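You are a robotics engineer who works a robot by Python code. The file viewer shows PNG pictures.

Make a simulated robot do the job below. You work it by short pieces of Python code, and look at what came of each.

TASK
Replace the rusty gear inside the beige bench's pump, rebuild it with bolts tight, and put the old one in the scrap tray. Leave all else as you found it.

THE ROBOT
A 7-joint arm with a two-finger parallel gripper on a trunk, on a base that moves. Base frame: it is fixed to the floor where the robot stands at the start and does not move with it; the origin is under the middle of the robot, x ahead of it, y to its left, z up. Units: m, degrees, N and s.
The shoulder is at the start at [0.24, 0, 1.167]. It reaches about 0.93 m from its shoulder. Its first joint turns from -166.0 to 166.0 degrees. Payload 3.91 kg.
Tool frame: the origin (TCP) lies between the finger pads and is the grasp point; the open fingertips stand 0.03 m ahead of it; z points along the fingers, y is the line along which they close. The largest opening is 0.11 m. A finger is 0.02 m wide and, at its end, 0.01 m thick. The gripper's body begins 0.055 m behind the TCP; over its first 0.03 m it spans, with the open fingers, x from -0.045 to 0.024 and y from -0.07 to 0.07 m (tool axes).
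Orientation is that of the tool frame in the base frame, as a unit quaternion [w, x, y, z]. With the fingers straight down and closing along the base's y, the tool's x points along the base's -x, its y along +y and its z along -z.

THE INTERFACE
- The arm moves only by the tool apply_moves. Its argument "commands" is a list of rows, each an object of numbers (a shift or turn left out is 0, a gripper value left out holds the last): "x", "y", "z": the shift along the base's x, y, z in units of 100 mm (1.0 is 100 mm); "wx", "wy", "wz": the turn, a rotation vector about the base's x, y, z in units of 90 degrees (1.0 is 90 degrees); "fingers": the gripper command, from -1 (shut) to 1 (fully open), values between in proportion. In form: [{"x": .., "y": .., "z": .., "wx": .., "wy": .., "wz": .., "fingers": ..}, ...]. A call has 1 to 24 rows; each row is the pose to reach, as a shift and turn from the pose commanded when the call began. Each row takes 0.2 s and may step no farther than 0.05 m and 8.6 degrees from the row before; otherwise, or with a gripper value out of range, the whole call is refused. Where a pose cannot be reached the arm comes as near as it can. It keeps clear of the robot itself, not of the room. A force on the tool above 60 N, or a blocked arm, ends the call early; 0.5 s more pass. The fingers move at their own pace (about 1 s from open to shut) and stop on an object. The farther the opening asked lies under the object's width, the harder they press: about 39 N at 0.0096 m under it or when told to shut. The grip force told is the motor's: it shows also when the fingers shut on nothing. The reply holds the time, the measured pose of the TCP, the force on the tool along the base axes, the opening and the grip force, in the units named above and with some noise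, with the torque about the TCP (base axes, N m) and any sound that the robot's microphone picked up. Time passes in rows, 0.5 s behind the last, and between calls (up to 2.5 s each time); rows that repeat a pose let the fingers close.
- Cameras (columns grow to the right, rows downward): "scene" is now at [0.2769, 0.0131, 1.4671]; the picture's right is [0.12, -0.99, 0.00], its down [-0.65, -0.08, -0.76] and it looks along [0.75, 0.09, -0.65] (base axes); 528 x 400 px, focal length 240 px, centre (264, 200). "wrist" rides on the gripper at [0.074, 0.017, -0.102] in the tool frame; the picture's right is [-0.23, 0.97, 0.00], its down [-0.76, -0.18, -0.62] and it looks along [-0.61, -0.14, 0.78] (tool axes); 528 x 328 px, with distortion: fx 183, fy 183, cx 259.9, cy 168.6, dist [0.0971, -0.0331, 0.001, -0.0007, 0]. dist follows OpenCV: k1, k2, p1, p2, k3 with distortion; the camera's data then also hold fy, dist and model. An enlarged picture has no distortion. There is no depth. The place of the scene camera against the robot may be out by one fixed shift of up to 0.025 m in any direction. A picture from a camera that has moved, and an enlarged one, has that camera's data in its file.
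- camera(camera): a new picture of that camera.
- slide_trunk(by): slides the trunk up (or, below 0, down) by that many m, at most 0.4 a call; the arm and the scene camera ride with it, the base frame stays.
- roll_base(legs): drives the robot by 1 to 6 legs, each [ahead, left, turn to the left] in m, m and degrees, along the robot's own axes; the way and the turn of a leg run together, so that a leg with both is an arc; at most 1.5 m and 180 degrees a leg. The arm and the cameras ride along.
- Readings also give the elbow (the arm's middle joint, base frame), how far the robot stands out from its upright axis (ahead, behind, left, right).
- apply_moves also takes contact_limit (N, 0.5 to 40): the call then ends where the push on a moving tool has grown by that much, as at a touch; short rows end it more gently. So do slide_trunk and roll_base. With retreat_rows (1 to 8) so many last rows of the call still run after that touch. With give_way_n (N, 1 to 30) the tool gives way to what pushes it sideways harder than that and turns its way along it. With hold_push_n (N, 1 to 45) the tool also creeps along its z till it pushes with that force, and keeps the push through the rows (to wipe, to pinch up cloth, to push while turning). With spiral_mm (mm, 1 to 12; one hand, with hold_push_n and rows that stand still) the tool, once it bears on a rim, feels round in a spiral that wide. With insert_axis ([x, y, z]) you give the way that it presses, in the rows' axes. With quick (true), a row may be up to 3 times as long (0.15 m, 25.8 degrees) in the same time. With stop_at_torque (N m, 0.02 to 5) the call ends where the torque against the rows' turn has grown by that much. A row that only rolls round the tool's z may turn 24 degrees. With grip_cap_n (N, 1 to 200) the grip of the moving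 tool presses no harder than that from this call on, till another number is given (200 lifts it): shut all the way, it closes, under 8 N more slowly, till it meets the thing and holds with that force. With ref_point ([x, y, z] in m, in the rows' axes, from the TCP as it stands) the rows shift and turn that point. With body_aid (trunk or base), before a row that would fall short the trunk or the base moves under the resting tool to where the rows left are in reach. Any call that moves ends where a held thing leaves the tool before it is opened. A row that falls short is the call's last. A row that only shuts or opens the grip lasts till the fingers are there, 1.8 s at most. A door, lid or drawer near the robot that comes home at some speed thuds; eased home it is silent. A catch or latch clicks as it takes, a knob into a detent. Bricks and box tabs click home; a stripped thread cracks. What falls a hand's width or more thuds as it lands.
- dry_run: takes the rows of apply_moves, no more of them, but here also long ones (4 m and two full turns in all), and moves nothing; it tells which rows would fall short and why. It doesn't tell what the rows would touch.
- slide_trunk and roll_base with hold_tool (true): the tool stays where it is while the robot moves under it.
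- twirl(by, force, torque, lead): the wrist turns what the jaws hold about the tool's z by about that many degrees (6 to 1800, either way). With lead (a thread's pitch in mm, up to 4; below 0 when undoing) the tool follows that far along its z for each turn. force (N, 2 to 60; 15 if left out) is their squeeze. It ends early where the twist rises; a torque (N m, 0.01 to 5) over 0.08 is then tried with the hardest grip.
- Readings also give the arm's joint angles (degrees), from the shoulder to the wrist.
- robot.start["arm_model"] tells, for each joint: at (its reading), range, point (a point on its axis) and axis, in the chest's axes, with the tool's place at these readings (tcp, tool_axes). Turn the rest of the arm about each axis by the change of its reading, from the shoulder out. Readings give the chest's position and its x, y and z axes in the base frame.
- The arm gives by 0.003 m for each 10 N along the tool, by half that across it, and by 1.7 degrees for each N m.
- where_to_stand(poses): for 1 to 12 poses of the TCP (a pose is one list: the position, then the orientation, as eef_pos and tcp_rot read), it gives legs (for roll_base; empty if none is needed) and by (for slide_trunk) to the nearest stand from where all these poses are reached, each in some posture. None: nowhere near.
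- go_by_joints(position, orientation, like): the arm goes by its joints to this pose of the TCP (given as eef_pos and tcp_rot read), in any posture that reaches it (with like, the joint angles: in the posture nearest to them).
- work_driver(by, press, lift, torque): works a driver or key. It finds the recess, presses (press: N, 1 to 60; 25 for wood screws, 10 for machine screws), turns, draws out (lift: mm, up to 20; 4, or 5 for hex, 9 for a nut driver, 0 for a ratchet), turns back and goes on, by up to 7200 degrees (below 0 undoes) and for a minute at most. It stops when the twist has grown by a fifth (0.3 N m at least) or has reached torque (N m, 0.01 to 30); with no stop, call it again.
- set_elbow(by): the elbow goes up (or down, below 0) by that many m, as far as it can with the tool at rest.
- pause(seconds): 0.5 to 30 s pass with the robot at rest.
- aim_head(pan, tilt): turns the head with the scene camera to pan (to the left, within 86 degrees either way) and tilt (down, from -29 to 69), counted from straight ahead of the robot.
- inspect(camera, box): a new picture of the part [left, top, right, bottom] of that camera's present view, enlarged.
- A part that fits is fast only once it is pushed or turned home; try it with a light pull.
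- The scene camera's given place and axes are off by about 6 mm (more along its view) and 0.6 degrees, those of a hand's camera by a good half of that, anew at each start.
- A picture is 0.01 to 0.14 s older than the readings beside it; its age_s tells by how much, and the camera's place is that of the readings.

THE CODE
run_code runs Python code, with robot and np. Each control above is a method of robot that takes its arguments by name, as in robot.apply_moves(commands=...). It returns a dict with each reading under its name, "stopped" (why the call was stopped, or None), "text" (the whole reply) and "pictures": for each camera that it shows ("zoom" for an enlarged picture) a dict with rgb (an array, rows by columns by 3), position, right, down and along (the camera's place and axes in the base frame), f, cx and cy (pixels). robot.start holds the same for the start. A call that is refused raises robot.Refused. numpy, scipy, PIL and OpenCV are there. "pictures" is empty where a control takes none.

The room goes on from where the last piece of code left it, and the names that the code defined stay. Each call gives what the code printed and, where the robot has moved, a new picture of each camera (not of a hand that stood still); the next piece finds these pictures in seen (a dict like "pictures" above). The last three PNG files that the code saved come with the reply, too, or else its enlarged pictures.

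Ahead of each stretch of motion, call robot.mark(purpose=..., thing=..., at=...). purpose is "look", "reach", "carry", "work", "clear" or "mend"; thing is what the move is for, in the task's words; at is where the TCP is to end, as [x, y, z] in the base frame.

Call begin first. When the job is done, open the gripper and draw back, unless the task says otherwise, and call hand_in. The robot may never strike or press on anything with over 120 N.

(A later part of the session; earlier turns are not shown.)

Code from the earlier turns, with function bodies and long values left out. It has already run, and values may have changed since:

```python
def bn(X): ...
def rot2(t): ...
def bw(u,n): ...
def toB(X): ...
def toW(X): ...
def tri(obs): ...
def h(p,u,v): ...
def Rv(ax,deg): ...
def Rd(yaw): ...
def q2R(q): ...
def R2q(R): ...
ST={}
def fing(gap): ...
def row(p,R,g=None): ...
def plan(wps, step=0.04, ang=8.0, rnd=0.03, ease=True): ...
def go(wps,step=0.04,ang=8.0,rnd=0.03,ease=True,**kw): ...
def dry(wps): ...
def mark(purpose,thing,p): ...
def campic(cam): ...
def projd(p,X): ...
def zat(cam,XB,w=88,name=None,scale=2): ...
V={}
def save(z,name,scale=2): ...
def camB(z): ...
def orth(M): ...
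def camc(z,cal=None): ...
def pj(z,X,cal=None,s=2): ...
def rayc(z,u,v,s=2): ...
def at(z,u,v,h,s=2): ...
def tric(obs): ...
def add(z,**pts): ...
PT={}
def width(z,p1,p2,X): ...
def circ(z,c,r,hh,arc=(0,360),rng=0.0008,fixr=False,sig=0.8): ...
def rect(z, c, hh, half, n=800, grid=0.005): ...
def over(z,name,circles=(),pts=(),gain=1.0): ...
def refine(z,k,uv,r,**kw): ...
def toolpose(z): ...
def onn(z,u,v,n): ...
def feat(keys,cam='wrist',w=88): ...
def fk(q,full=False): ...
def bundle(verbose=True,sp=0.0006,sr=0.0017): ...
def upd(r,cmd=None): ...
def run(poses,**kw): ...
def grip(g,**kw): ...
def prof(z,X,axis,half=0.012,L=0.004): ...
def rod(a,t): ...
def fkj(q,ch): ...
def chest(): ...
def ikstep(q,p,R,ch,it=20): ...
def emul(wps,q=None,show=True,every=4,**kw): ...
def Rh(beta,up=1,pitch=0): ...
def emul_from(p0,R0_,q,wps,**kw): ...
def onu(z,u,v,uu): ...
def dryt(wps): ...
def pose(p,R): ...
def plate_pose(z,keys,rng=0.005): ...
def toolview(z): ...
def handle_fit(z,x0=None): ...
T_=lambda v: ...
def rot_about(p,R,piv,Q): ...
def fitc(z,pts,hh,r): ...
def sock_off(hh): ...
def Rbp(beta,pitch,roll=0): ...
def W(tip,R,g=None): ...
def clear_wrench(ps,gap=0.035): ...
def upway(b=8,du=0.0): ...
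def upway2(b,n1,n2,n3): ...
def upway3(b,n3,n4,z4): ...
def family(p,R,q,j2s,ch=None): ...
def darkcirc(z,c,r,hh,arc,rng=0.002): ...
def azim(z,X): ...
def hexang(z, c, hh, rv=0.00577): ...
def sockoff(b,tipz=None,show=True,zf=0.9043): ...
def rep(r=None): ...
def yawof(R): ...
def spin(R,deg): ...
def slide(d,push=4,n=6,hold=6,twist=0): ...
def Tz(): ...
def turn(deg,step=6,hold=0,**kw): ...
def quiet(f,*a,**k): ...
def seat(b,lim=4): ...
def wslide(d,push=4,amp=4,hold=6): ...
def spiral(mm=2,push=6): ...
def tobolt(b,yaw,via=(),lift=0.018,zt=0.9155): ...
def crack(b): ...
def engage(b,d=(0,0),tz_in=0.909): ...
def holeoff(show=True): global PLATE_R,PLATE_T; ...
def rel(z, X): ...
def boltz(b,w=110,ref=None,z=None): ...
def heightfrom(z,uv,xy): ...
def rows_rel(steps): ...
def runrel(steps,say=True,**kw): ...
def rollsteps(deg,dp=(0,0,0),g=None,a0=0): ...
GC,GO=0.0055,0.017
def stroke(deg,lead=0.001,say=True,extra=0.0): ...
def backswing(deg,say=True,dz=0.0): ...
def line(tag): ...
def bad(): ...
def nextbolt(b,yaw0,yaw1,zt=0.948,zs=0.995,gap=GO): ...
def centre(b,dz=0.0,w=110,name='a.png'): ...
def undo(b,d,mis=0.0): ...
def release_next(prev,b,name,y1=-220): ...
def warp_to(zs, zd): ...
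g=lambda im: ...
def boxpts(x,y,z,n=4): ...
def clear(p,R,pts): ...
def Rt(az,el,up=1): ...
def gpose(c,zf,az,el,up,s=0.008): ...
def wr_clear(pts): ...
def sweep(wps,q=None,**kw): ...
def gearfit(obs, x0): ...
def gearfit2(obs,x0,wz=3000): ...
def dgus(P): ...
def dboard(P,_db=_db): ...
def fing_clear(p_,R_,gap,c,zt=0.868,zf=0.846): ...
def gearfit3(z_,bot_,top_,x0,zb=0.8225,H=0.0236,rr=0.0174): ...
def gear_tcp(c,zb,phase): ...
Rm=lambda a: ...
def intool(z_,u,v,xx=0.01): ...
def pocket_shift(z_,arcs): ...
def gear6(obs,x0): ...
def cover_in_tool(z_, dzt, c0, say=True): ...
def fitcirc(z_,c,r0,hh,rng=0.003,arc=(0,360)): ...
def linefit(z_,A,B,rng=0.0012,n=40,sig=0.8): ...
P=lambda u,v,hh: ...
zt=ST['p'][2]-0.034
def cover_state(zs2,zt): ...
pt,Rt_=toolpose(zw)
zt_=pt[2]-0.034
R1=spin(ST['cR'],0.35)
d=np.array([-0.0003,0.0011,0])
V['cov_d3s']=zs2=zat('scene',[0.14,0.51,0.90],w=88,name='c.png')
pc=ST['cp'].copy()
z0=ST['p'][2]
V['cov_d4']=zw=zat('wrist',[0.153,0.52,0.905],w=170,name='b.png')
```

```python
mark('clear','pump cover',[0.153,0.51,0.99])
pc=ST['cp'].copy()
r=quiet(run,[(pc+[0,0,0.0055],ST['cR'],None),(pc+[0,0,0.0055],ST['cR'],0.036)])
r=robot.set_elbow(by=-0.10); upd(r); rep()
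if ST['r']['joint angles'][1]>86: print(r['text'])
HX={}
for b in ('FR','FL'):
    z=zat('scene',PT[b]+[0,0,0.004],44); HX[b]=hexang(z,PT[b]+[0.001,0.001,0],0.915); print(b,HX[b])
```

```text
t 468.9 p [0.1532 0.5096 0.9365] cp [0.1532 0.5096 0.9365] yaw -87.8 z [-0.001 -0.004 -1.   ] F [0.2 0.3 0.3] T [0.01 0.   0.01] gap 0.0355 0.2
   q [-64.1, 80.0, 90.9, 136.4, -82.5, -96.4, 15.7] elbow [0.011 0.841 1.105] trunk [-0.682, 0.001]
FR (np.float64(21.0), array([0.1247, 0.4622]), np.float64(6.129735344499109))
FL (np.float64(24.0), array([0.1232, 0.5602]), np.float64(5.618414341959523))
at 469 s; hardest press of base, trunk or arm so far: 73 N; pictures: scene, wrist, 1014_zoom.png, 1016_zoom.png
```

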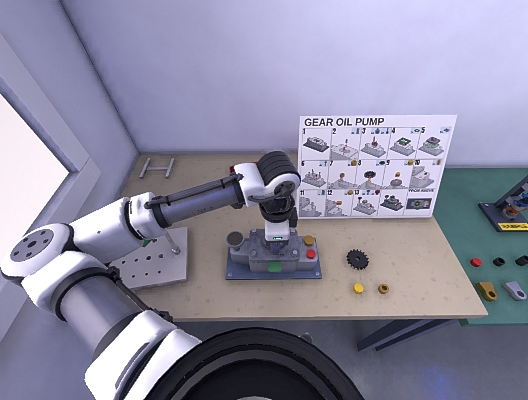

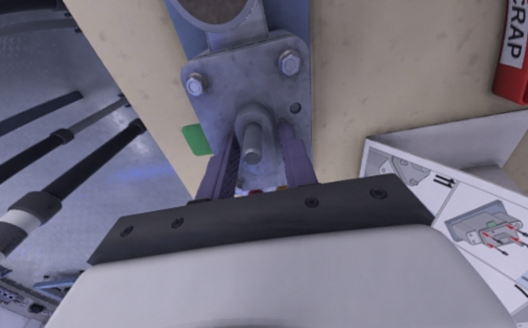

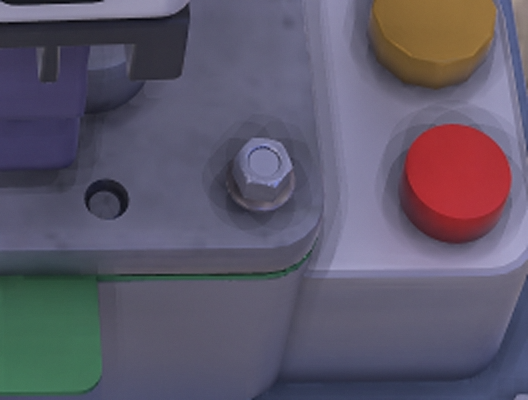

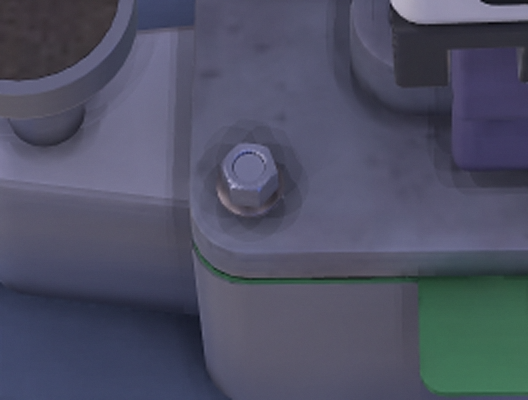

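```python
def tohead(b,yaw1,zt=0.952,zs=0.996,first=0.015,gap=GO):
    B=PT[b]; t=np.array([B[0]+0.0001,B[1]+0.0003]); p0=ST['cp'].copy(); a=np.r_[p0[:2],zs]; e=np.r_[t,zs]
    y0=ST['yaw']; ys=np.linspace(y0,yaw1,7)
    wps=[(p0+[0,0,first],ST['cR'],None),(a,Rd(ys[1] if first<0.02 else y0),gap)]+[(a+(e-a)*s,Rd(y)) for s,y in zip((0.25,0.5,0.75,1.0),ys[2:6])]+[(np.r_[t,zt+0.015],Rd(ys[6])),(np.r_[t,zt],None)]
    r=go(wps,step=0.02,ang=20,rnd=0.006,quick=True); ST['yaw']=yaw1; return r
ST['yaw']=-87.8; ST['K']=0.3
mark('reach','front right bolt',[*PT['FR'][:2],0.940])
r=tohead('FR',81,first=0.03)
d,mis=centre('FR',dz=0.0042); d2=PT['FR'][:2]+[0.0001,0.0003]-ST['p'][:2]; print('by model',(d2*1e3).round(2))
z=zat('scene',PT['FR']+[0,0,0.01],44,name='b.png')
```

```text
track err mm [ 1.3 -1.7 -1. ] deg [-0.16  0.1   0.45]
t 472.0 p [0.1243 0.4598 0.951 ] cp [0.1234 0.461  0.9517] yaw 81.4 z [-0.002 -0.003 -1.   ] F [0.6 0.1 0.5] T [-0.02  0.05  0.  ] gap 0.0175 0.1
   q [-56.1, 91.0, 92.2, 140.1, -89.1, -87.6, -165.6] elbow [0.056 0.819 1.171] trunk [-0.682, 0.001]
FR offset mm [-1.31  1.51] hex 17.0 turn needed -4.4 q 4.2
by model [-1.27  1.72]
at 472 s; hardest press of base, trunk or arm so far: 73 N; pictures: scene, wrist, a.png, b.png
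```

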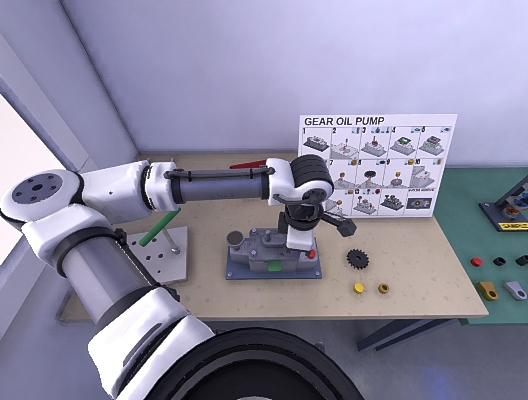

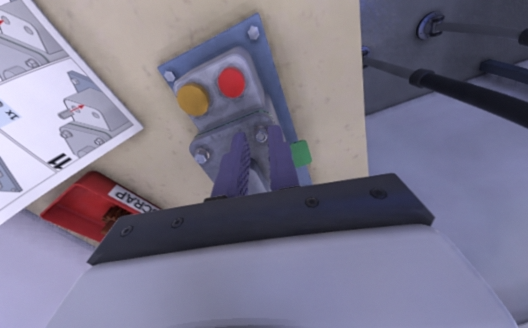

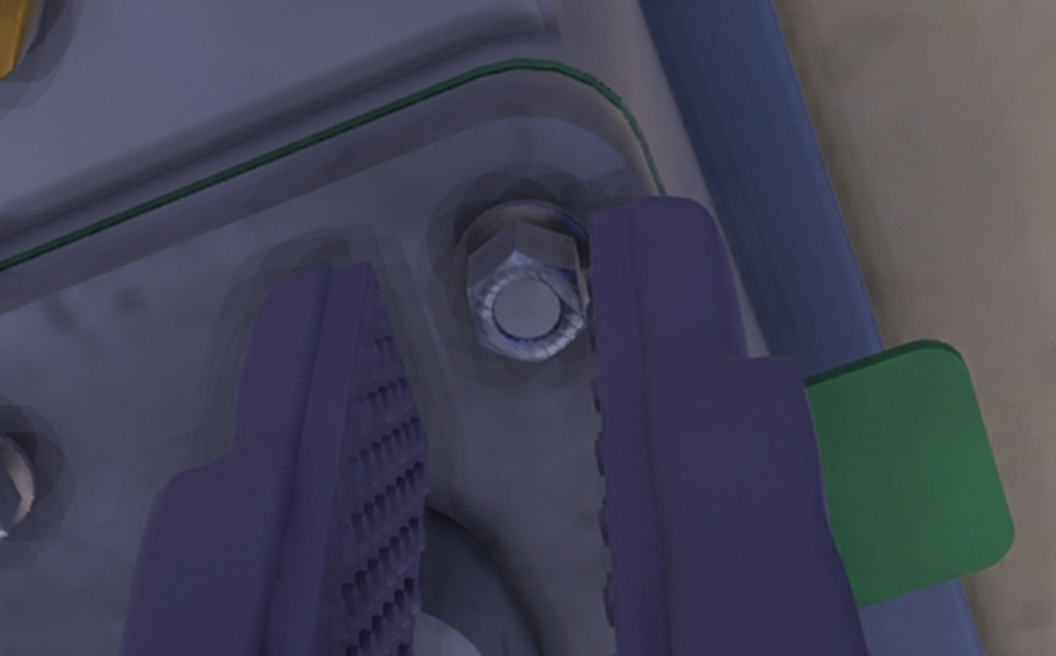

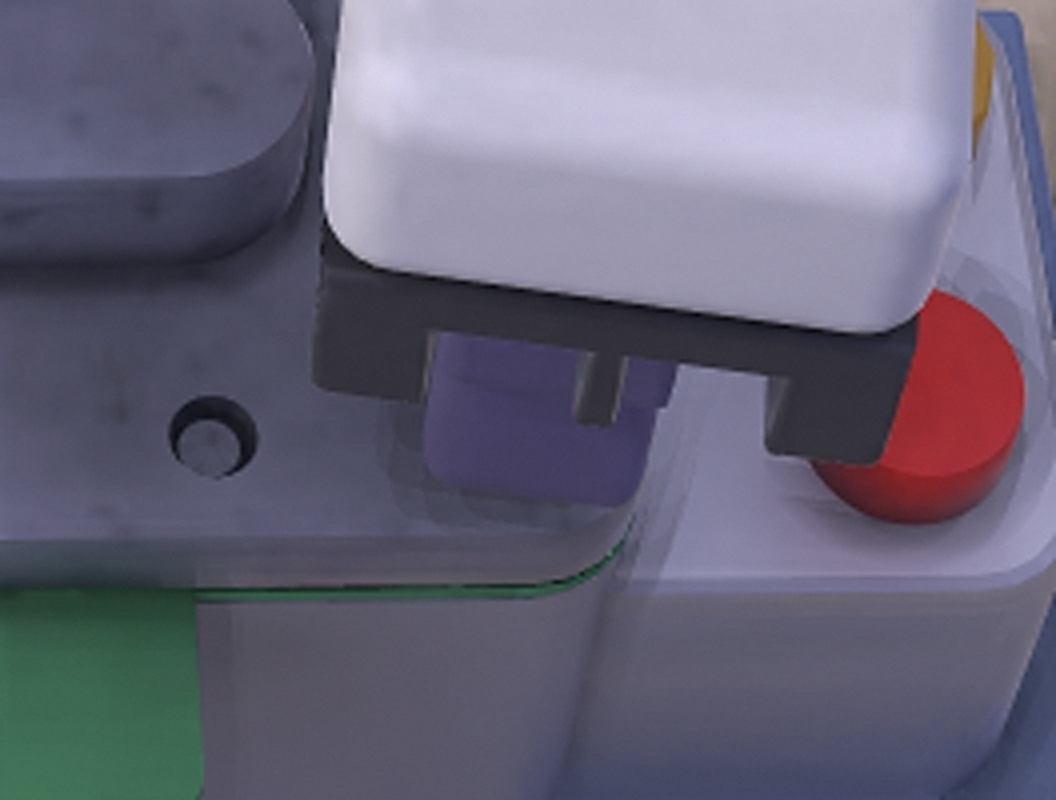

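```python
def instroke(deg,push=0.0,tq=None):
    dz=-0.001*deg/360
    st=[((0,0,0),0,GC)]+[((0,0,dz*0.5-push),0,None)]+rollsteps(-deg,(0,0,dz*0.5-push))+[((0,0,dz),-deg,None)]
    y=yawof(ST['R']); r=runrel(st,False,**({'stop_at_torque':tq} if tq else {}))
    if r['stopped']:
        dy=(y-yawof(ST['R']))%360; ST['yaw']-=dy
    else: ST['yaw']-=deg
    return r
def inback(deg):
    r=backswing(-deg,False); ST['yaw']+=deg; return r
def headz(b,name=None):
    z=zat('wrist',PT[b]+[0,0,0.002],88,name); pt,Rt_=toolpose(z); out=[]
    for hh in np.arange(0.909,0.9171,0.001):
        c,rr,q=circ(z,PT[b][:2],0.0029,hh,rng=0.001); out.append((hh,c))
    return z
ST['K']=0.25
dd=(d+d2)/2*0.85
r=go([(np.r_[ST['cp'][:2]+dd,0.9402],spin(ST['cR'],-3))],step=0.004,contact_limit=5); ST['yaw']-=3
if not r['stopped']:
    mark('work','front right bolt',ST['cp']-[0,0,0.004]); ST['K']=0.15
    r=instroke(300,push=0.0006); line('1')
    V['fr1']=zat('wrist',PT['FR']+[0,0,0.002],88,'a.png')
    if not bad():
        r=inback(300); line('back')
        V['fr1b']=zat('wrist',PT['FR']+[0,0,0.002],88,'b.png')
    if not bad():
        r=instroke(300,push=0.0003); line('2')
        V['fr2']=zat('wrist',PT['FR']+[0,0,0.002],88,'c.png')
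```

```text
track err mm [ 1.1 -0.  -0.8] deg [-0.09  0.11  0.32]
t 473.1 p [0.1235 0.4623 0.9394] cp [0.1226 0.4623 0.94  ] yaw 78.5 z [-0.003 -0.002 -1.   ] F [-0.3  0.1 -1.4] T [-0.07 -0.02  0.  ] gap 0.0175 0.1
   q [-56.4, 90.2, 94.2, 140.2, -87.1, -87.0, -162.5] elbow [0.052 0.82  1.164] trunk [-0.682, 0.001]
1 t 477.2 z 0.9388 cz 0.9391 F [-3.2  0.1 -0.9] Tz 0.02 gap 0.0091 j2 95.7 j7 137.6 []
back t 480.9 z 0.9374 cz 0.9388 F [0.4 0.1 0.3] Tz 0.02 gap 0.017 j2 90.0 j7 -162.5 []
2 t 485.2 z 0.9375 cz 0.9379 F [-2.9  0.4 -0.4] Tz -0.03 gap 0.0088 j2 96.0 j7 137.6 []
at 485 s; hardest press of base, trunk or arm so far: 73 N; pictures: scene, wrist, a.png, b.png, c.png
```

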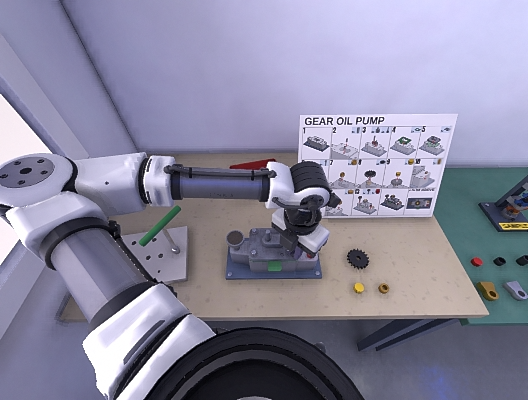

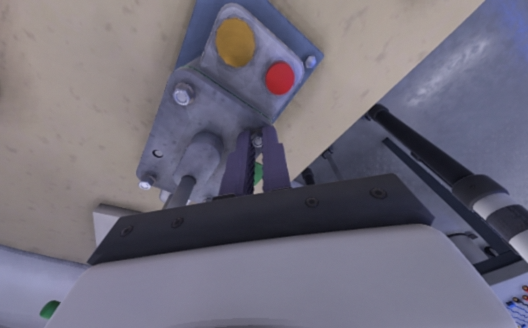

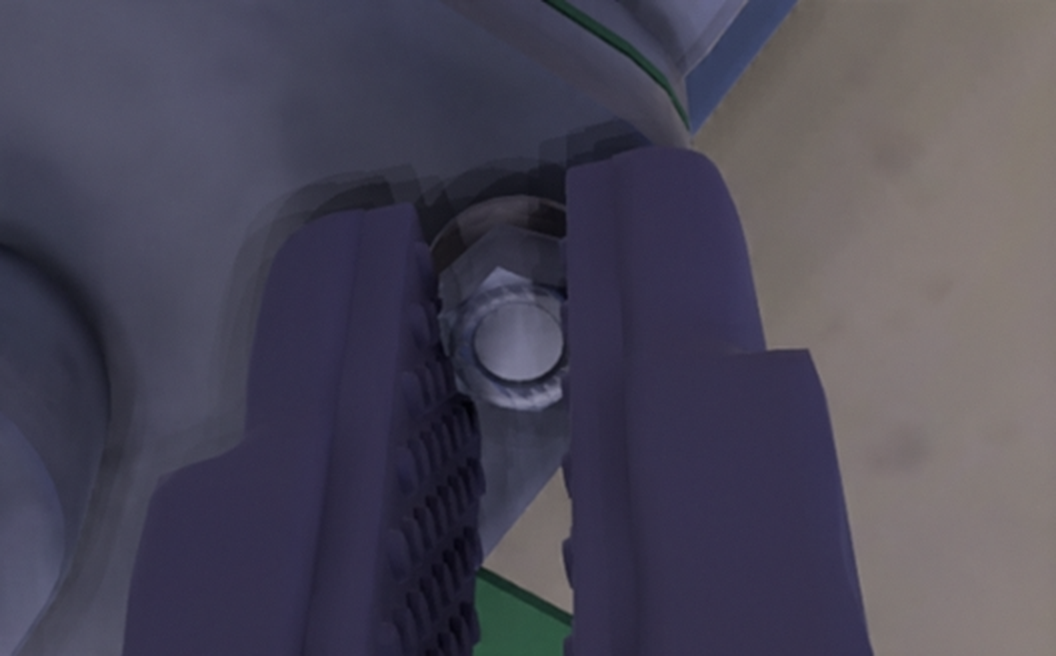

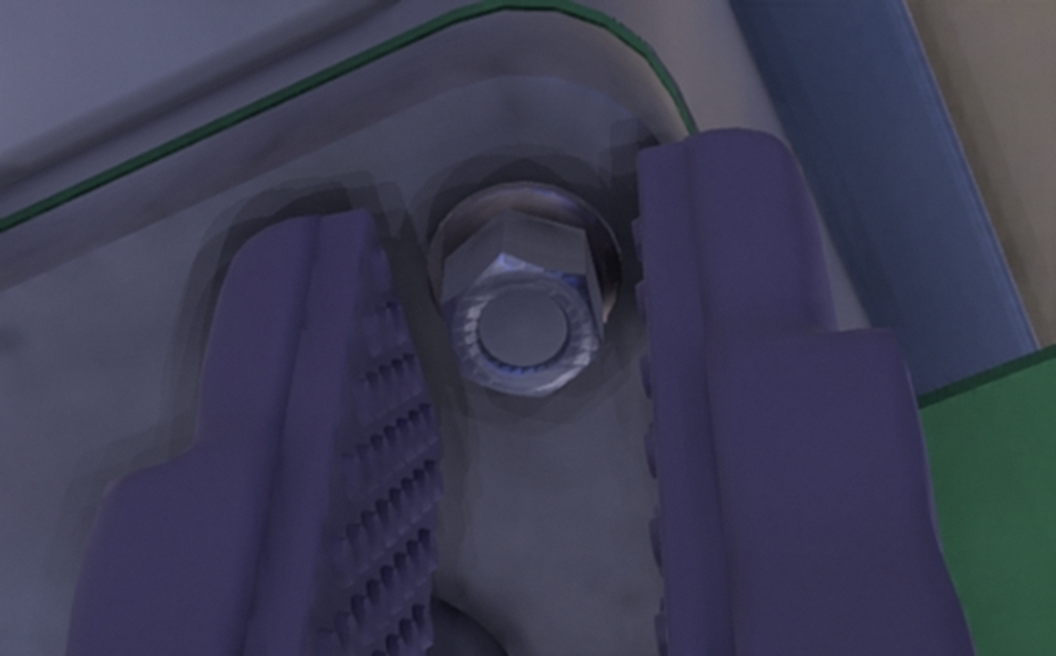

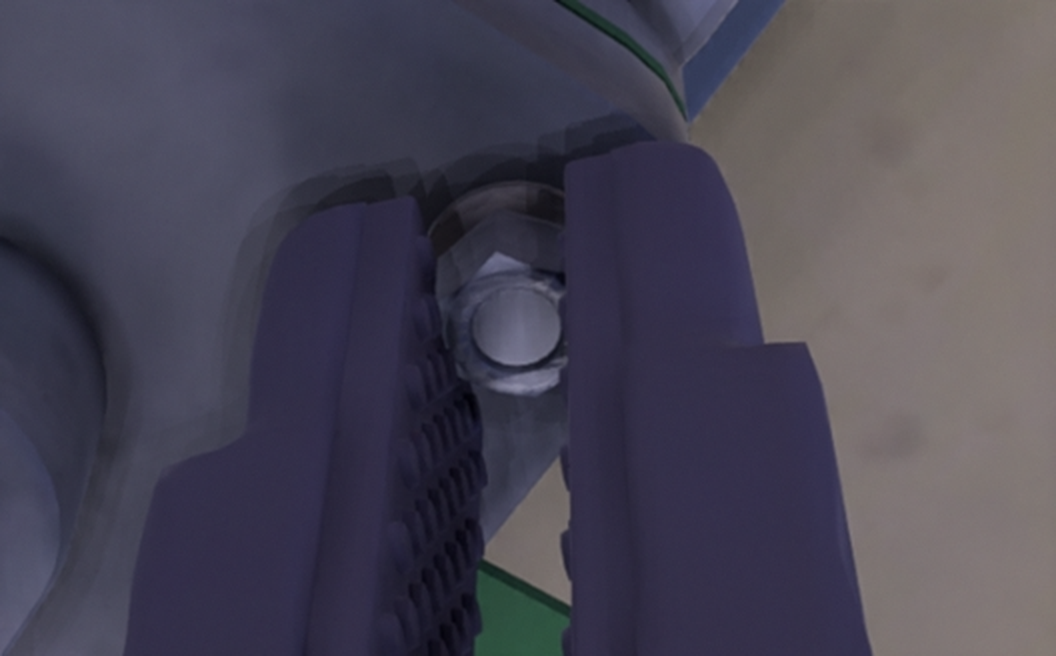

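```python
def rundown(i0,n=7,tq=0.09,last=300):
    for i in range(i0,n+1):
        sw=300 if i<=5 else last
        r=inback(sw)
        if bad(): line('back'); return False
        y=ST['yaw']; r=instroke(sw,tq=tq if i>=4 else None); line('%d (%.0f deg)'%(i,y-ST['yaw']))
        if r['stopped']: return 'twist' in r['stopped'] or 'torque' in r['stopped']
        if bad() or abs(Tz())>0.12: return abs(Tz())>0.12
    return False
ok=rundown(3,5); print(ok,ST['yaw'])
V['fr5']=zat('wrist',PT['FR']+[0,0,0.002],88,'c.png')
```

```text
3 (300 deg) t 492.9 z 0.9374 cz 0.937 F [-2.4 -1.9  0.4] Tz 0.04 gap 0.0095 j2 95.5 j7 137.5 []
4 (300 deg) t 500.5 z 0.9366 cz 0.9362 F [-1.1 -1.7 -0.6] Tz -0.01 gap 0.0093 j2 96.0 j7 137.6 []
5 (245 deg) t 507.9 z 0.9359 cz 0.9359 F [-0.8 -1.7  0.2] Tz -0.12 gap 0.009 j2 94.4 j7 82.5 ['stopped in row 15: the torque grew by the amount asked; the commanded pose is now the measured one']
True -167.4093564005476
at 508 s; hardest press of base, trunk or arm so far: 73 N; pictures: scene, wrist, c.png
```

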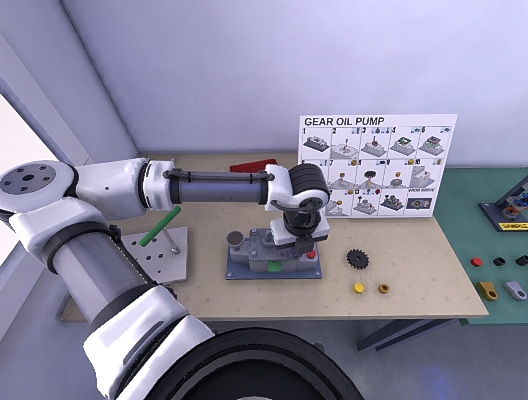

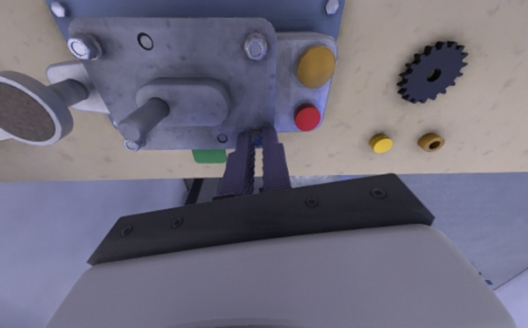

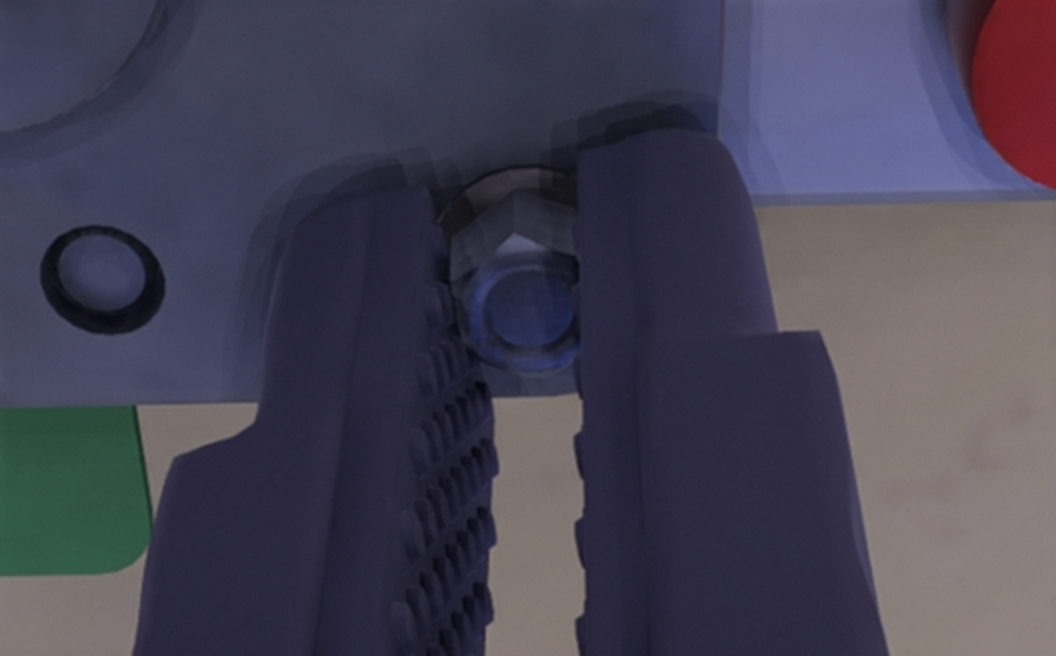

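```python
NM=dict(FR='front right bolt',BR='back right bolt',BL='back left bolt',FL='front left bolt')
SN={'FR':ST['yaw']}
def nexthead(prev,b,y1=80):
    ST['K']=0.3
    mark('clear',NM[prev],ST['cp']+[0,0,0.02])
    quiet(grip,GO)
    mark('reach',NM[b],[*PT[b][:2],0.940])
    r=tohead(b,y1)
    d,mis=centre(b,dz=0.0042); d2=PT[b][:2]+[0.0001,0.0003]-ST['p'][:2]; print('by model',(d2*1e3).round(2))
    return (d+d2)/2,mis
def screwin(b,dd,mis):
    ST['K']=0.25; mis=float(np.clip(mis,-25,3))
    r=go([(np.r_[ST['cp'][:2]+dd*0.85,0.9402],spin(ST['cR'],mis))],step=0.004,contact_limit=5); ST['yaw']+=mis
    if r['stopped']: return False
    mark('work',NM[b],ST['cp']-[0,0,0.004]); ST['K']=0.15
    r=instroke(300,push=0.0006); line('1')
    if bad(): return False
    ok=rundown(2,6,last=180); SN[b]=ST['yaw']; return ok
dd,mis=nexthead('FR','BR')
if np.linalg.norm(dd)<0.003 and not bad():
    ok=screwin('BR',dd,mis); print(ok,ST['yaw'])
    z=zat('wrist',PT['BR']+[0,0,0.002],88,'b.png')
z=zat('scene',[0.14,0.51,0.9],w=88,name='c.png')
```

```text
track err mm [-0.6  0.3  0.2] deg [ 0.25 -0.24  0.25]
t 512.7 p [0.1845 0.4624 0.9522] cp [0.185  0.4622 0.9521] yaw 80.2 z [ 0.004  0.004 -1.   ] F [ 0.3 -0.6  0.2] T [-0.02 -0.01  0.04] gap 0.017 0.0
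   q [-51.0, 108.1, 101.1, 129.6, -97.2, -70.3, -155.9] elbow [0.068 0.782 1.274] trunk [-0.684, -0.002]
BR offset mm [-0.43  0.25] hex 22.0 turn needed 1.8 q 3.8
by model [ 0.63 -0.27]
at 513 s; hardest press of base, trunk or arm so far: 73 N; pictures: scene, wrist, a.png, c.png
```

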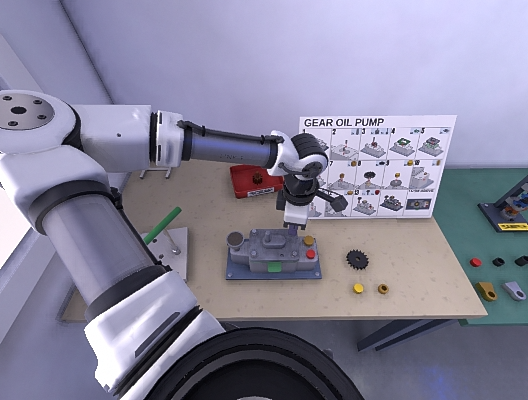

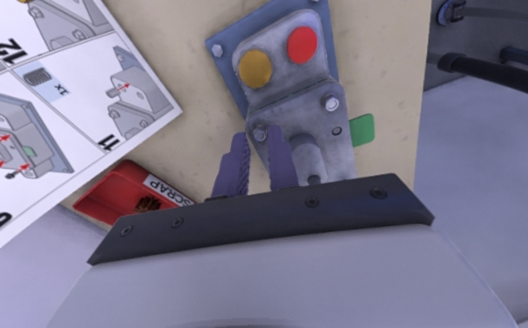

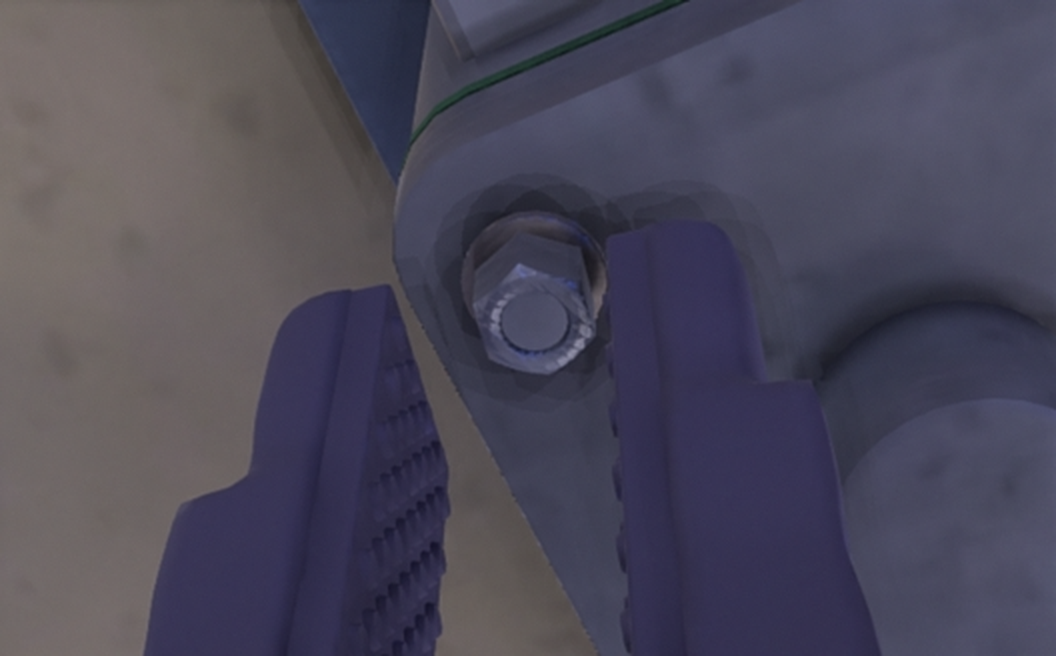

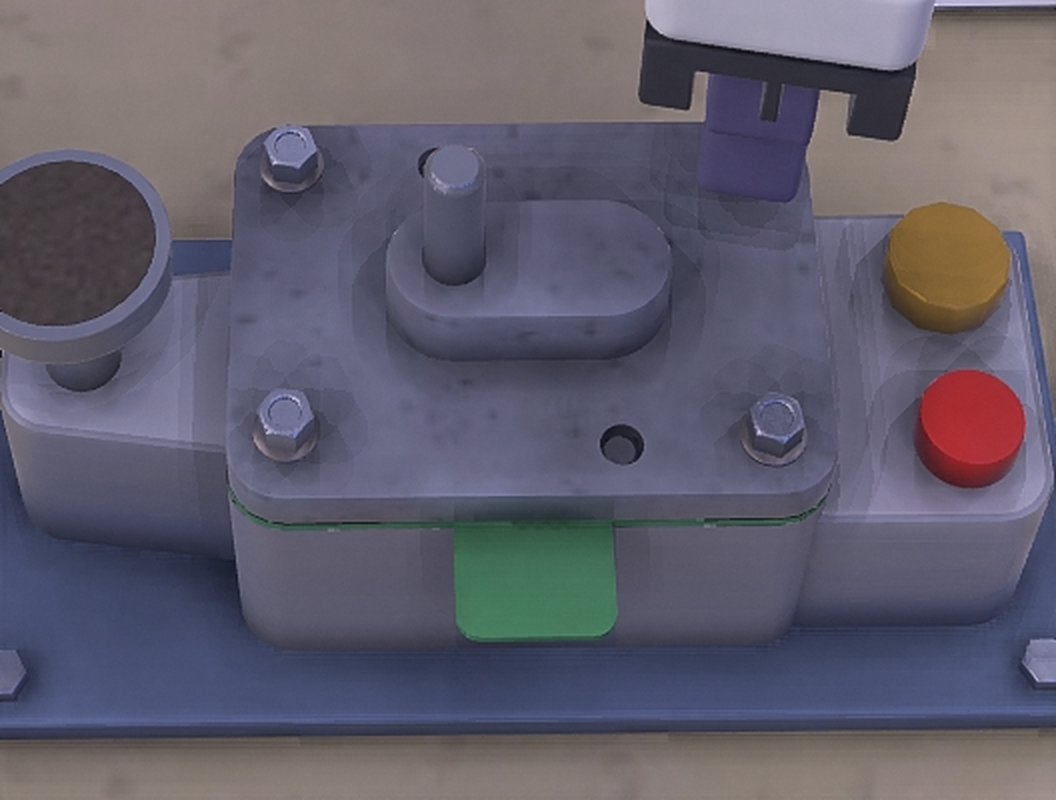

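```python
def elbowdown(target=86):
    j2=ST['r']['joint angles'][1]
    if j2>target+6:
        cp,cR=ST['cp'].copy(),ST['cR'].copy()
        r=robot.set_elbow(by=-(j2-target)*0.0056); upd(r); print('elbow: j2',r['joint angles'][1],'j7',r['joint angles'][6],r['stopped'])
elbowdown()
d,mis=centre('BR',dz=0.0042); d2=PT['BR'][:2]+[0.0001,0.0003]-ST['p'][:2]; print('by model',(d2*1e3).round(2)); dd=(d+d2)/2
if np.linalg.norm(dd)<0.003 and not bad():
    ok=screwin('BR',dd,mis); print(ok,ST['yaw'])
    z=zat('wrist',PT['BR']+[0,0,0.002],88,'b.png')
```

```text
elbow: j2 89.0 j7 -156.7 None
BR offset mm [-0.36  0.15] hex 22.0 turn needed 1.7 q 3.5
by model [ 0.76 -0.41]
   track err mm [ 0.4  0.9 -0.1] deg [ 0.16 -0.04 -0.07]
t 515.2 p [0.185  0.4633 0.9401] cp [0.1847 0.4626 0.9402] yaw 81.9 z [ 0.005  0.005 -1.   ] F [ 0.6  0.8 -1. ] T [ 0.02 -0.    0.02] gap 0.017 0.0
   q [-53.4, 88.3, 93.4, 129.5, -86.3, -88.7, -158.2] elbow [0.066 0.803 1.156] trunk [-0.684, -0.002]
1 t 519.1 z 0.9396 cz 0.9394 F [-7.1  1.8  0. ] Tz 0.0 gap 0.0089 j2 92.7 j7 141.8 []
2 (300 deg) t 527.7 z 0.9385 cz 0.9385 F [-3.4 -1.8  0.6] Tz 0.01 gap 0.0092 j2 92.6 j7 141.5 []
3 (300 deg) t 535.5 z 0.9377 cz 0.9378 F [-4.5 -1.1  0.5] Tz -0.01 gap 0.0089 j2 92.5 j7 141.9 []
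4 (300 deg) t 543.3 z 0.9376 cz 0.937 F [-4.6 -2.1  0.9] Tz 0.02 gap 0.009 j2 92.8 j7 142.0 []
5 (300 deg) t 551.5 z 0.936 cz 0.9361 F [-0.9 -5.3  0.4] Tz 0.03 gap 0.0096 j2 92.3 j7 141.9 []
6 (7 deg) t 556.3 z 0.9365 cz 0.9365 F [-0.3 -0.4 -0.7] Tz -0.08 gap 0.0092 j2 89.0 j7 -31.2 ['stopped in row 4: the torque grew by the amount asked; the commanded pose is now the measured one']
True -45.381703460133295
at 556 s; hardest press of base, trunk or arm so far: 73 N; pictures: scene, wrist, a.png, b.png
```

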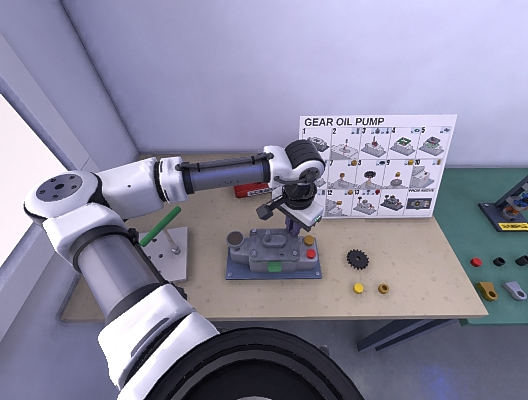

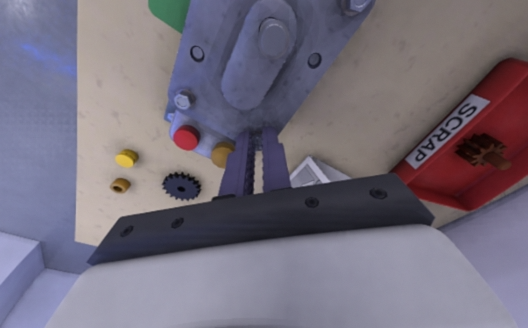

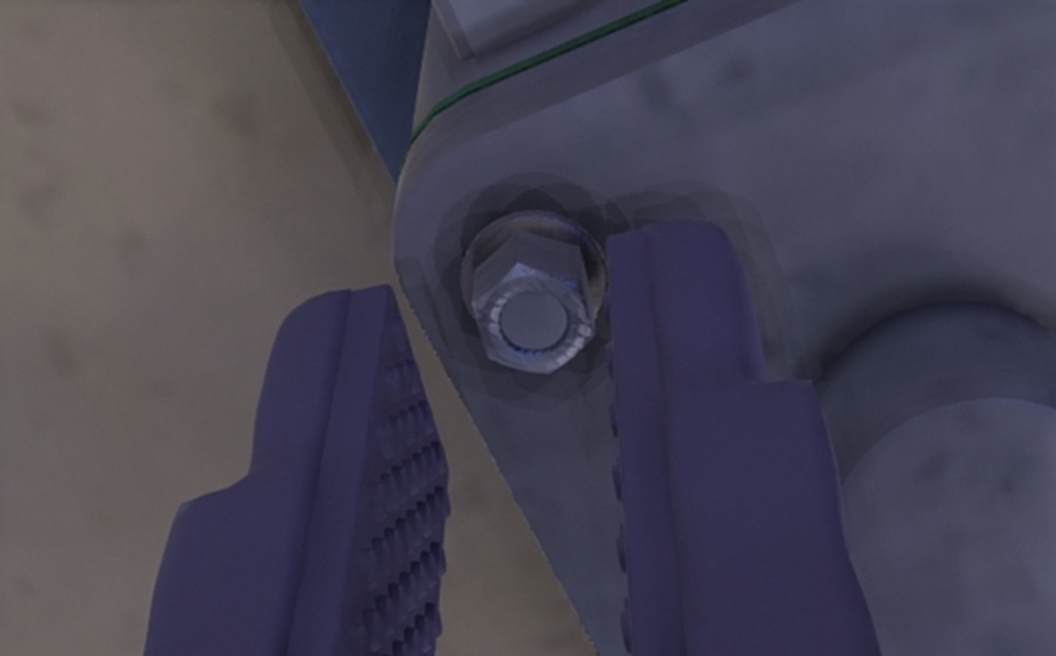

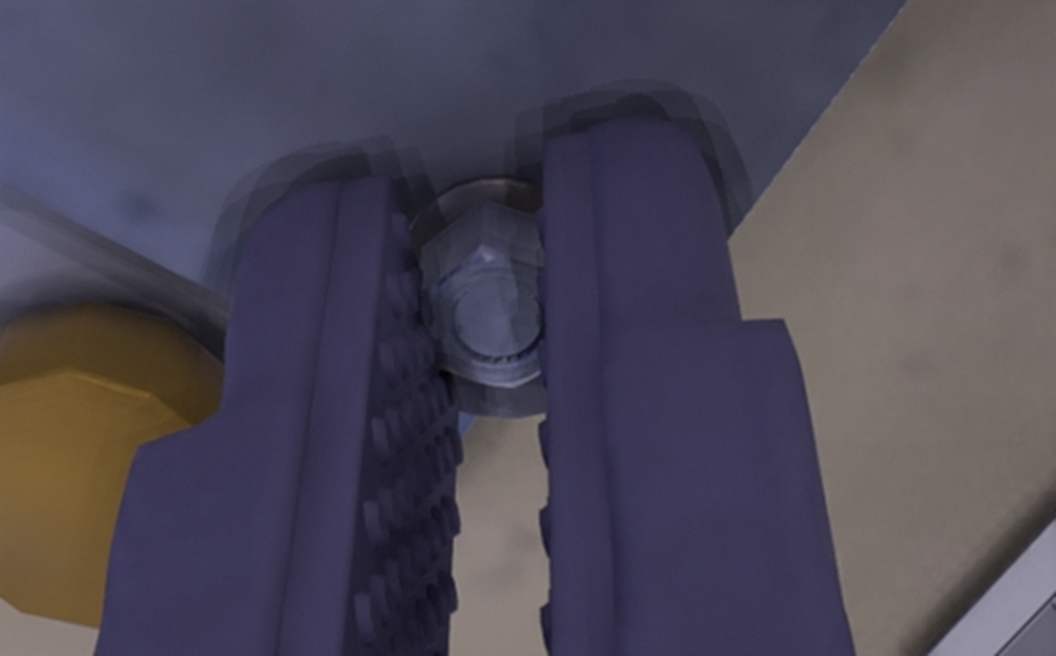

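```python
def rundown(i0,n=7,tq=0.09,last=120):
    for i in range(i0,n+1):
        sw=300 if i<=5 else last
        r=inback(sw if i<=5 else (last+ST.get('over',0)))
        if bad(): line('back'); return False
        ST['over']=0
        if i==5: ST['over']=float(np.clip(166-(r['joint angles'][6]+300),0,25)); sw+=ST['over']
        y=ST['yaw']; r=instroke(sw,tq=tq if i>=4 else None); line('%d (%.0f deg)'%(i,y-ST['yaw']))
        if r['stopped']: return 'torque' in r['stopped']
        if bad() or abs(Tz())>0.10: return abs(Tz())>0.10
    return False
def screwin(b,dd,mis):
    ST['K']=0.25; mis=float(np.clip(mis,-25,5))
    r=go([(np.r_[ST['cp'][:2]+dd*0.85,0.9402],spin(ST['cR'],mis))],step=0.004,contact_limit=5); ST['yaw']+=mis
    if r['stopped']: return False
    mark('work',NM[b],ST['cp']-[0,0,0.004]); ST['K']=0.15
    r=instroke(300,push=0.0006); line('1')
    if bad(): return False
    ok=rundown(2,6); SN[b]=ST['yaw']; return ok
dd,mis=nexthead('BR','BL')
if ST['r']['joint angles'][1]>98:
    elbowdown(); d,mis=centre('BL',dz=0.0042); d2=PT['BL'][:2]+[0.0001,0.0003]-ST['p'][:2]; print('by model',(d2*1e3).round(2)); dd=(d+d2)/2
if np.linalg.norm(dd)<0.003 and not bad():
    ok=screwin('BL',dd,mis); print(ok,ST['yaw'])
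    z=zat('wrist',PT['BL']+[0,0,0.002],88,'b.png')
```

```text
track err mm [0.5 0.6 2.3] deg [-0.19  0.19 -0.14]
t 561.2 p [0.1839 0.5607 0.9543] cp [0.1835 0.5602 0.9527] yaw 79.9 z [-0.003 -0.003 -1.   ] F [-0.2 -0.2 -0.1] T [ 0.03  0.01 -0.01] gap 0.0173 0.1
   q [-69.4, 92.8, 93.2, 131.0, -90.3, -85.6, -141.5] elbow [-0.016  0.861  1.187] trunk [-0.685, -0.002]
BL offset mm [-0.21 -0.12] hex 22.0 turn needed 2.1 q 4.9
by model [-0.51 -0.61]
   track err mm [ 0.4  0.2 -0.6] deg [-0.08  0.12 -0.15]
t 562.7 p [0.1836 0.5602 0.9396] cp [0.1833 0.56   0.9401] yaw 81.9 z [-0.003 -0.002 -1.   ] F [ 1.   0.3 -0.2] T [0.01 0.01 0.02] gap 0.0173 0.1
   q [-69.2, 91.7, 95.2, 130.9, -88.1, -84.9, -143.8] elbow [-0.016  0.861  1.176] trunk [-0.685, -0.002]
1 t 566.6 z 0.9387 cz 0.9392 F [3.8 0.6 0.8] Tz -0.01 gap 0.009 j2 94.2 j7 156.0 []
2 (300 deg) t 574.3 z 0.9405 cz 0.9388 F [ 2.7 -0.3  3.1] Tz 0.01 gap 0.0092 j2 94.3 j7 155.8 []
3 (300 deg) t 581.6 z 0.9379 cz 0.9378 F [ 1.6 -1.   0.8] Tz 0.03 gap 0.0092 j2 95.4 j7 156.0 []
4 (300 deg) t 589.2 z 0.9373 cz 0.9371 F [ 4.2 -0.3  2.7] Tz 0.0 gap 0.009 j2 94.5 j7 155.8 []
5 (308 deg) t 598.1 z 0.9361 cz 0.9361 F [ 0.4  0.6 -0.6] Tz 0.05 gap 0.0093 j2 94.6 j7 162.9 ['stopped in row 17: the torque grew by the amount asked; the commanded pose is now the measured one']
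True -225.68543195455567
at 598 s; hardest press of base, trunk or arm so far: 73 N; pictures: scene, wrist, a.png, b.png
```

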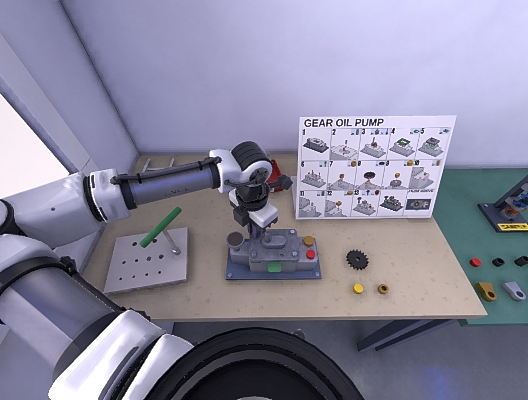

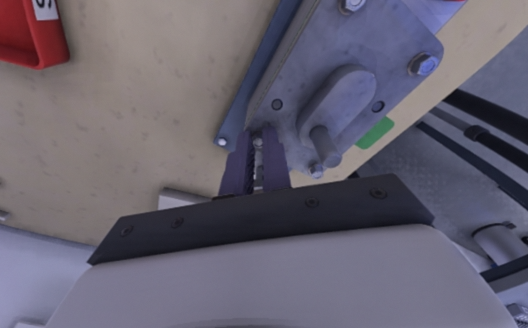

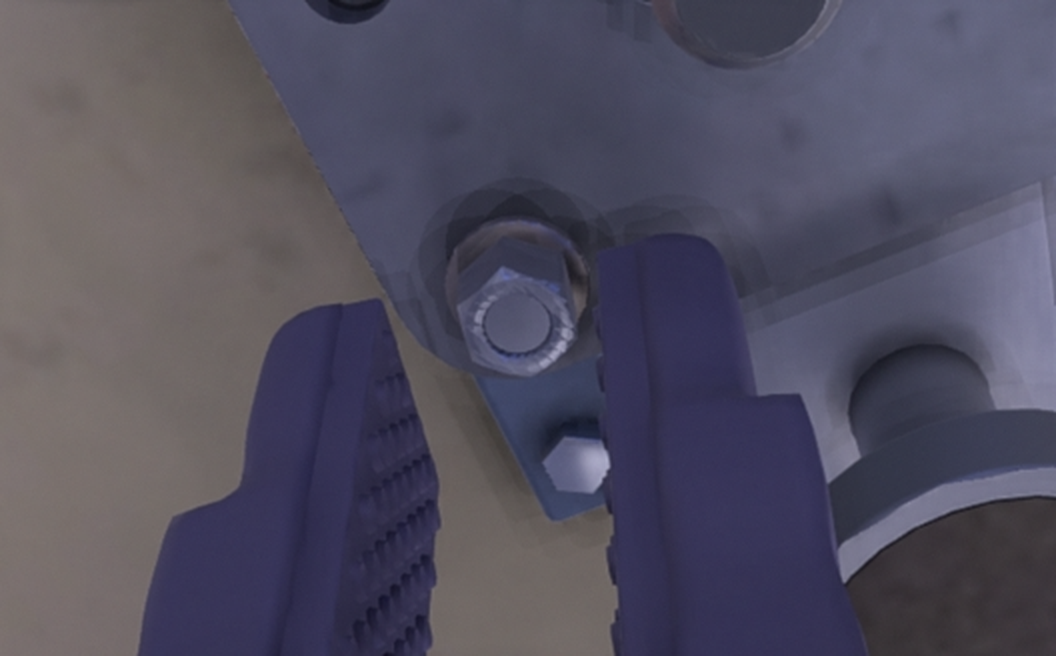

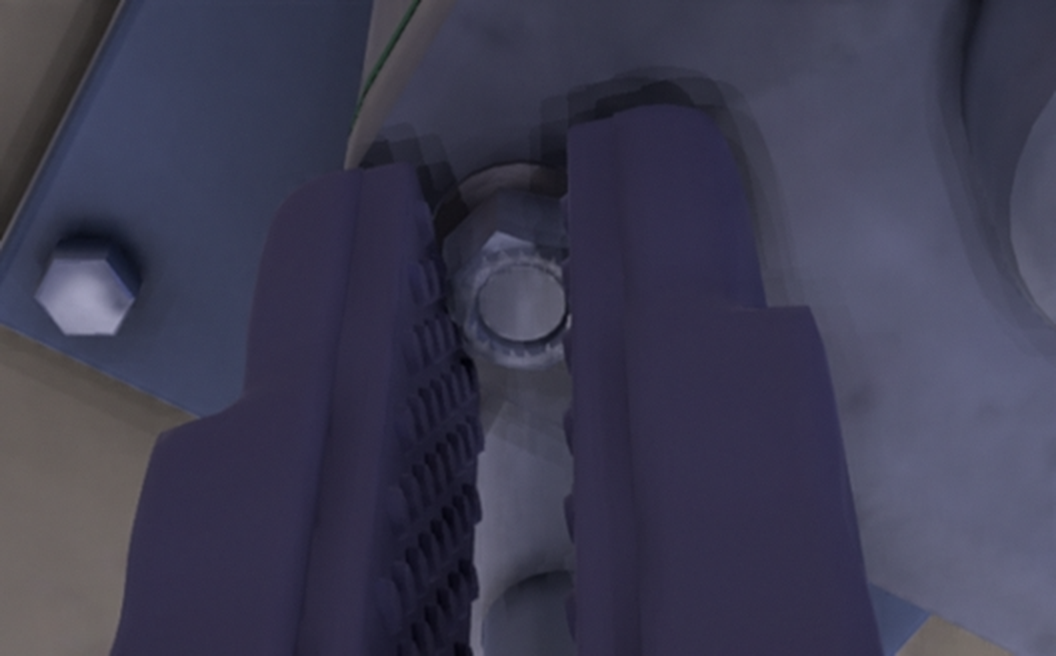

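```python
ST['K']=0.3
mark('clear',NM['BL'],ST['cp']+[0,0,0.02])
quiet(grip,GO)
elbowdown(78)
mark('reach',NM['FL'],[*PT['FL'][:2],0.940])
r=tohead('FL',83)
d,mis=centre('FL',dz=0.0042); d2=PT['FL'][:2]+[0.0001,0.0003]-ST['p'][:2]; print('by model',(d2*1e3).round(2)); dd=(d+d2)/2
if ST['r']['joint angles'][1]>100:
    elbowdown(); d,mis=centre('FL',dz=0.0042); d2=PT['FL'][:2]+[0.0001,0.0003]-ST['p'][:2]; print('by model',(d2*1e3).round(2)); dd=(d+d2)/2
if np.linalg.norm(dd)<0.003 and not bad():
    ok=screwin('FL',dd,mis); print(ok,ST['yaw'])
    z=zat('wrist',PT['FL']+[0,0,0.002],88,'b.png')
```

```text
elbow: j2 78.2 j7 164.3 None
   track err mm [-0.4  1.2 -3.4] deg [-0.15  0.02 -0.12]
t 605.1 p [0.1214 0.5605 0.9486] cp [0.1216 0.5596 0.951 ] yaw 82.9 z [-0.    -0.003 -1.   ] F [-0.3 -1.6 -0.2] T [-0.02  0.01  0.02] gap 0.0172 0.0
   q [-75.7, 91.7, 93.5, 142.3, -88.4, -86.4, -149.6] elbow [-0.054  0.876  1.174] trunk [-0.685, -0.003]
FL offset mm [ 0.94 -0.35] hex 22.0 turn needed -0.9 q 3.7
by model [ 0.38 -1.19]
   track err mm [-0.7  0.4 -1.6] deg [-0.2  -0.02  0.35]
t 606.2 p [0.1215 0.5594 0.9386] cp [0.122  0.5591 0.9398] yaw 82.4 z [ 0.    -0.004 -1.   ] F [-0.5 -0.2  0.2] T [0.03 0.01 0.  ] gap 0.0172 0.1
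   q [-75.4, 91.0, 95.2, 142.0, -86.6, -85.9, -149.1] elbow [-0.052  0.879  1.17 ] trunk [-0.685, -0.003]
1 t 610.1 z 0.9384 cz 0.9389 F [0.1 1.2 3.3] Tz 0.05 gap 0.009 j2 97.9 j7 150.8 []
2 (300 deg) t 617.5 z 0.938 cz 0.9379 F [-0.6  0.7  3. ] Tz 0.01 gap 0.009 j2 97.4 j7 150.8 []
3 (300 deg) t 624.9 z 0.9368 cz 0.9369 F [-0.6  0.   3.1] Tz 0.04 gap 0.0093 j2 97.4 j7 150.6 []
4 (300 deg) t 632.3 z 0.9355 cz 0.9358 F [-0.6  1.   0. ] Tz -0.02 gap 0.0092 j2 98.0 j7 150.4 []
5 (251 deg) t 639.8 z 0.9344 cz 0.9344 F [ 0.1  1.2 -0.4] Tz 0.06 gap 0.0096 j2 96.6 j7 101.5 ['stopped in row 15: the torque grew by the amount asked; the commanded pose is now the measured one']
True -169.33466879303293
at 640 s; hardest press of base, trunk or arm so far: 73 N; pictures: scene, wrist, a.png, b.png
```

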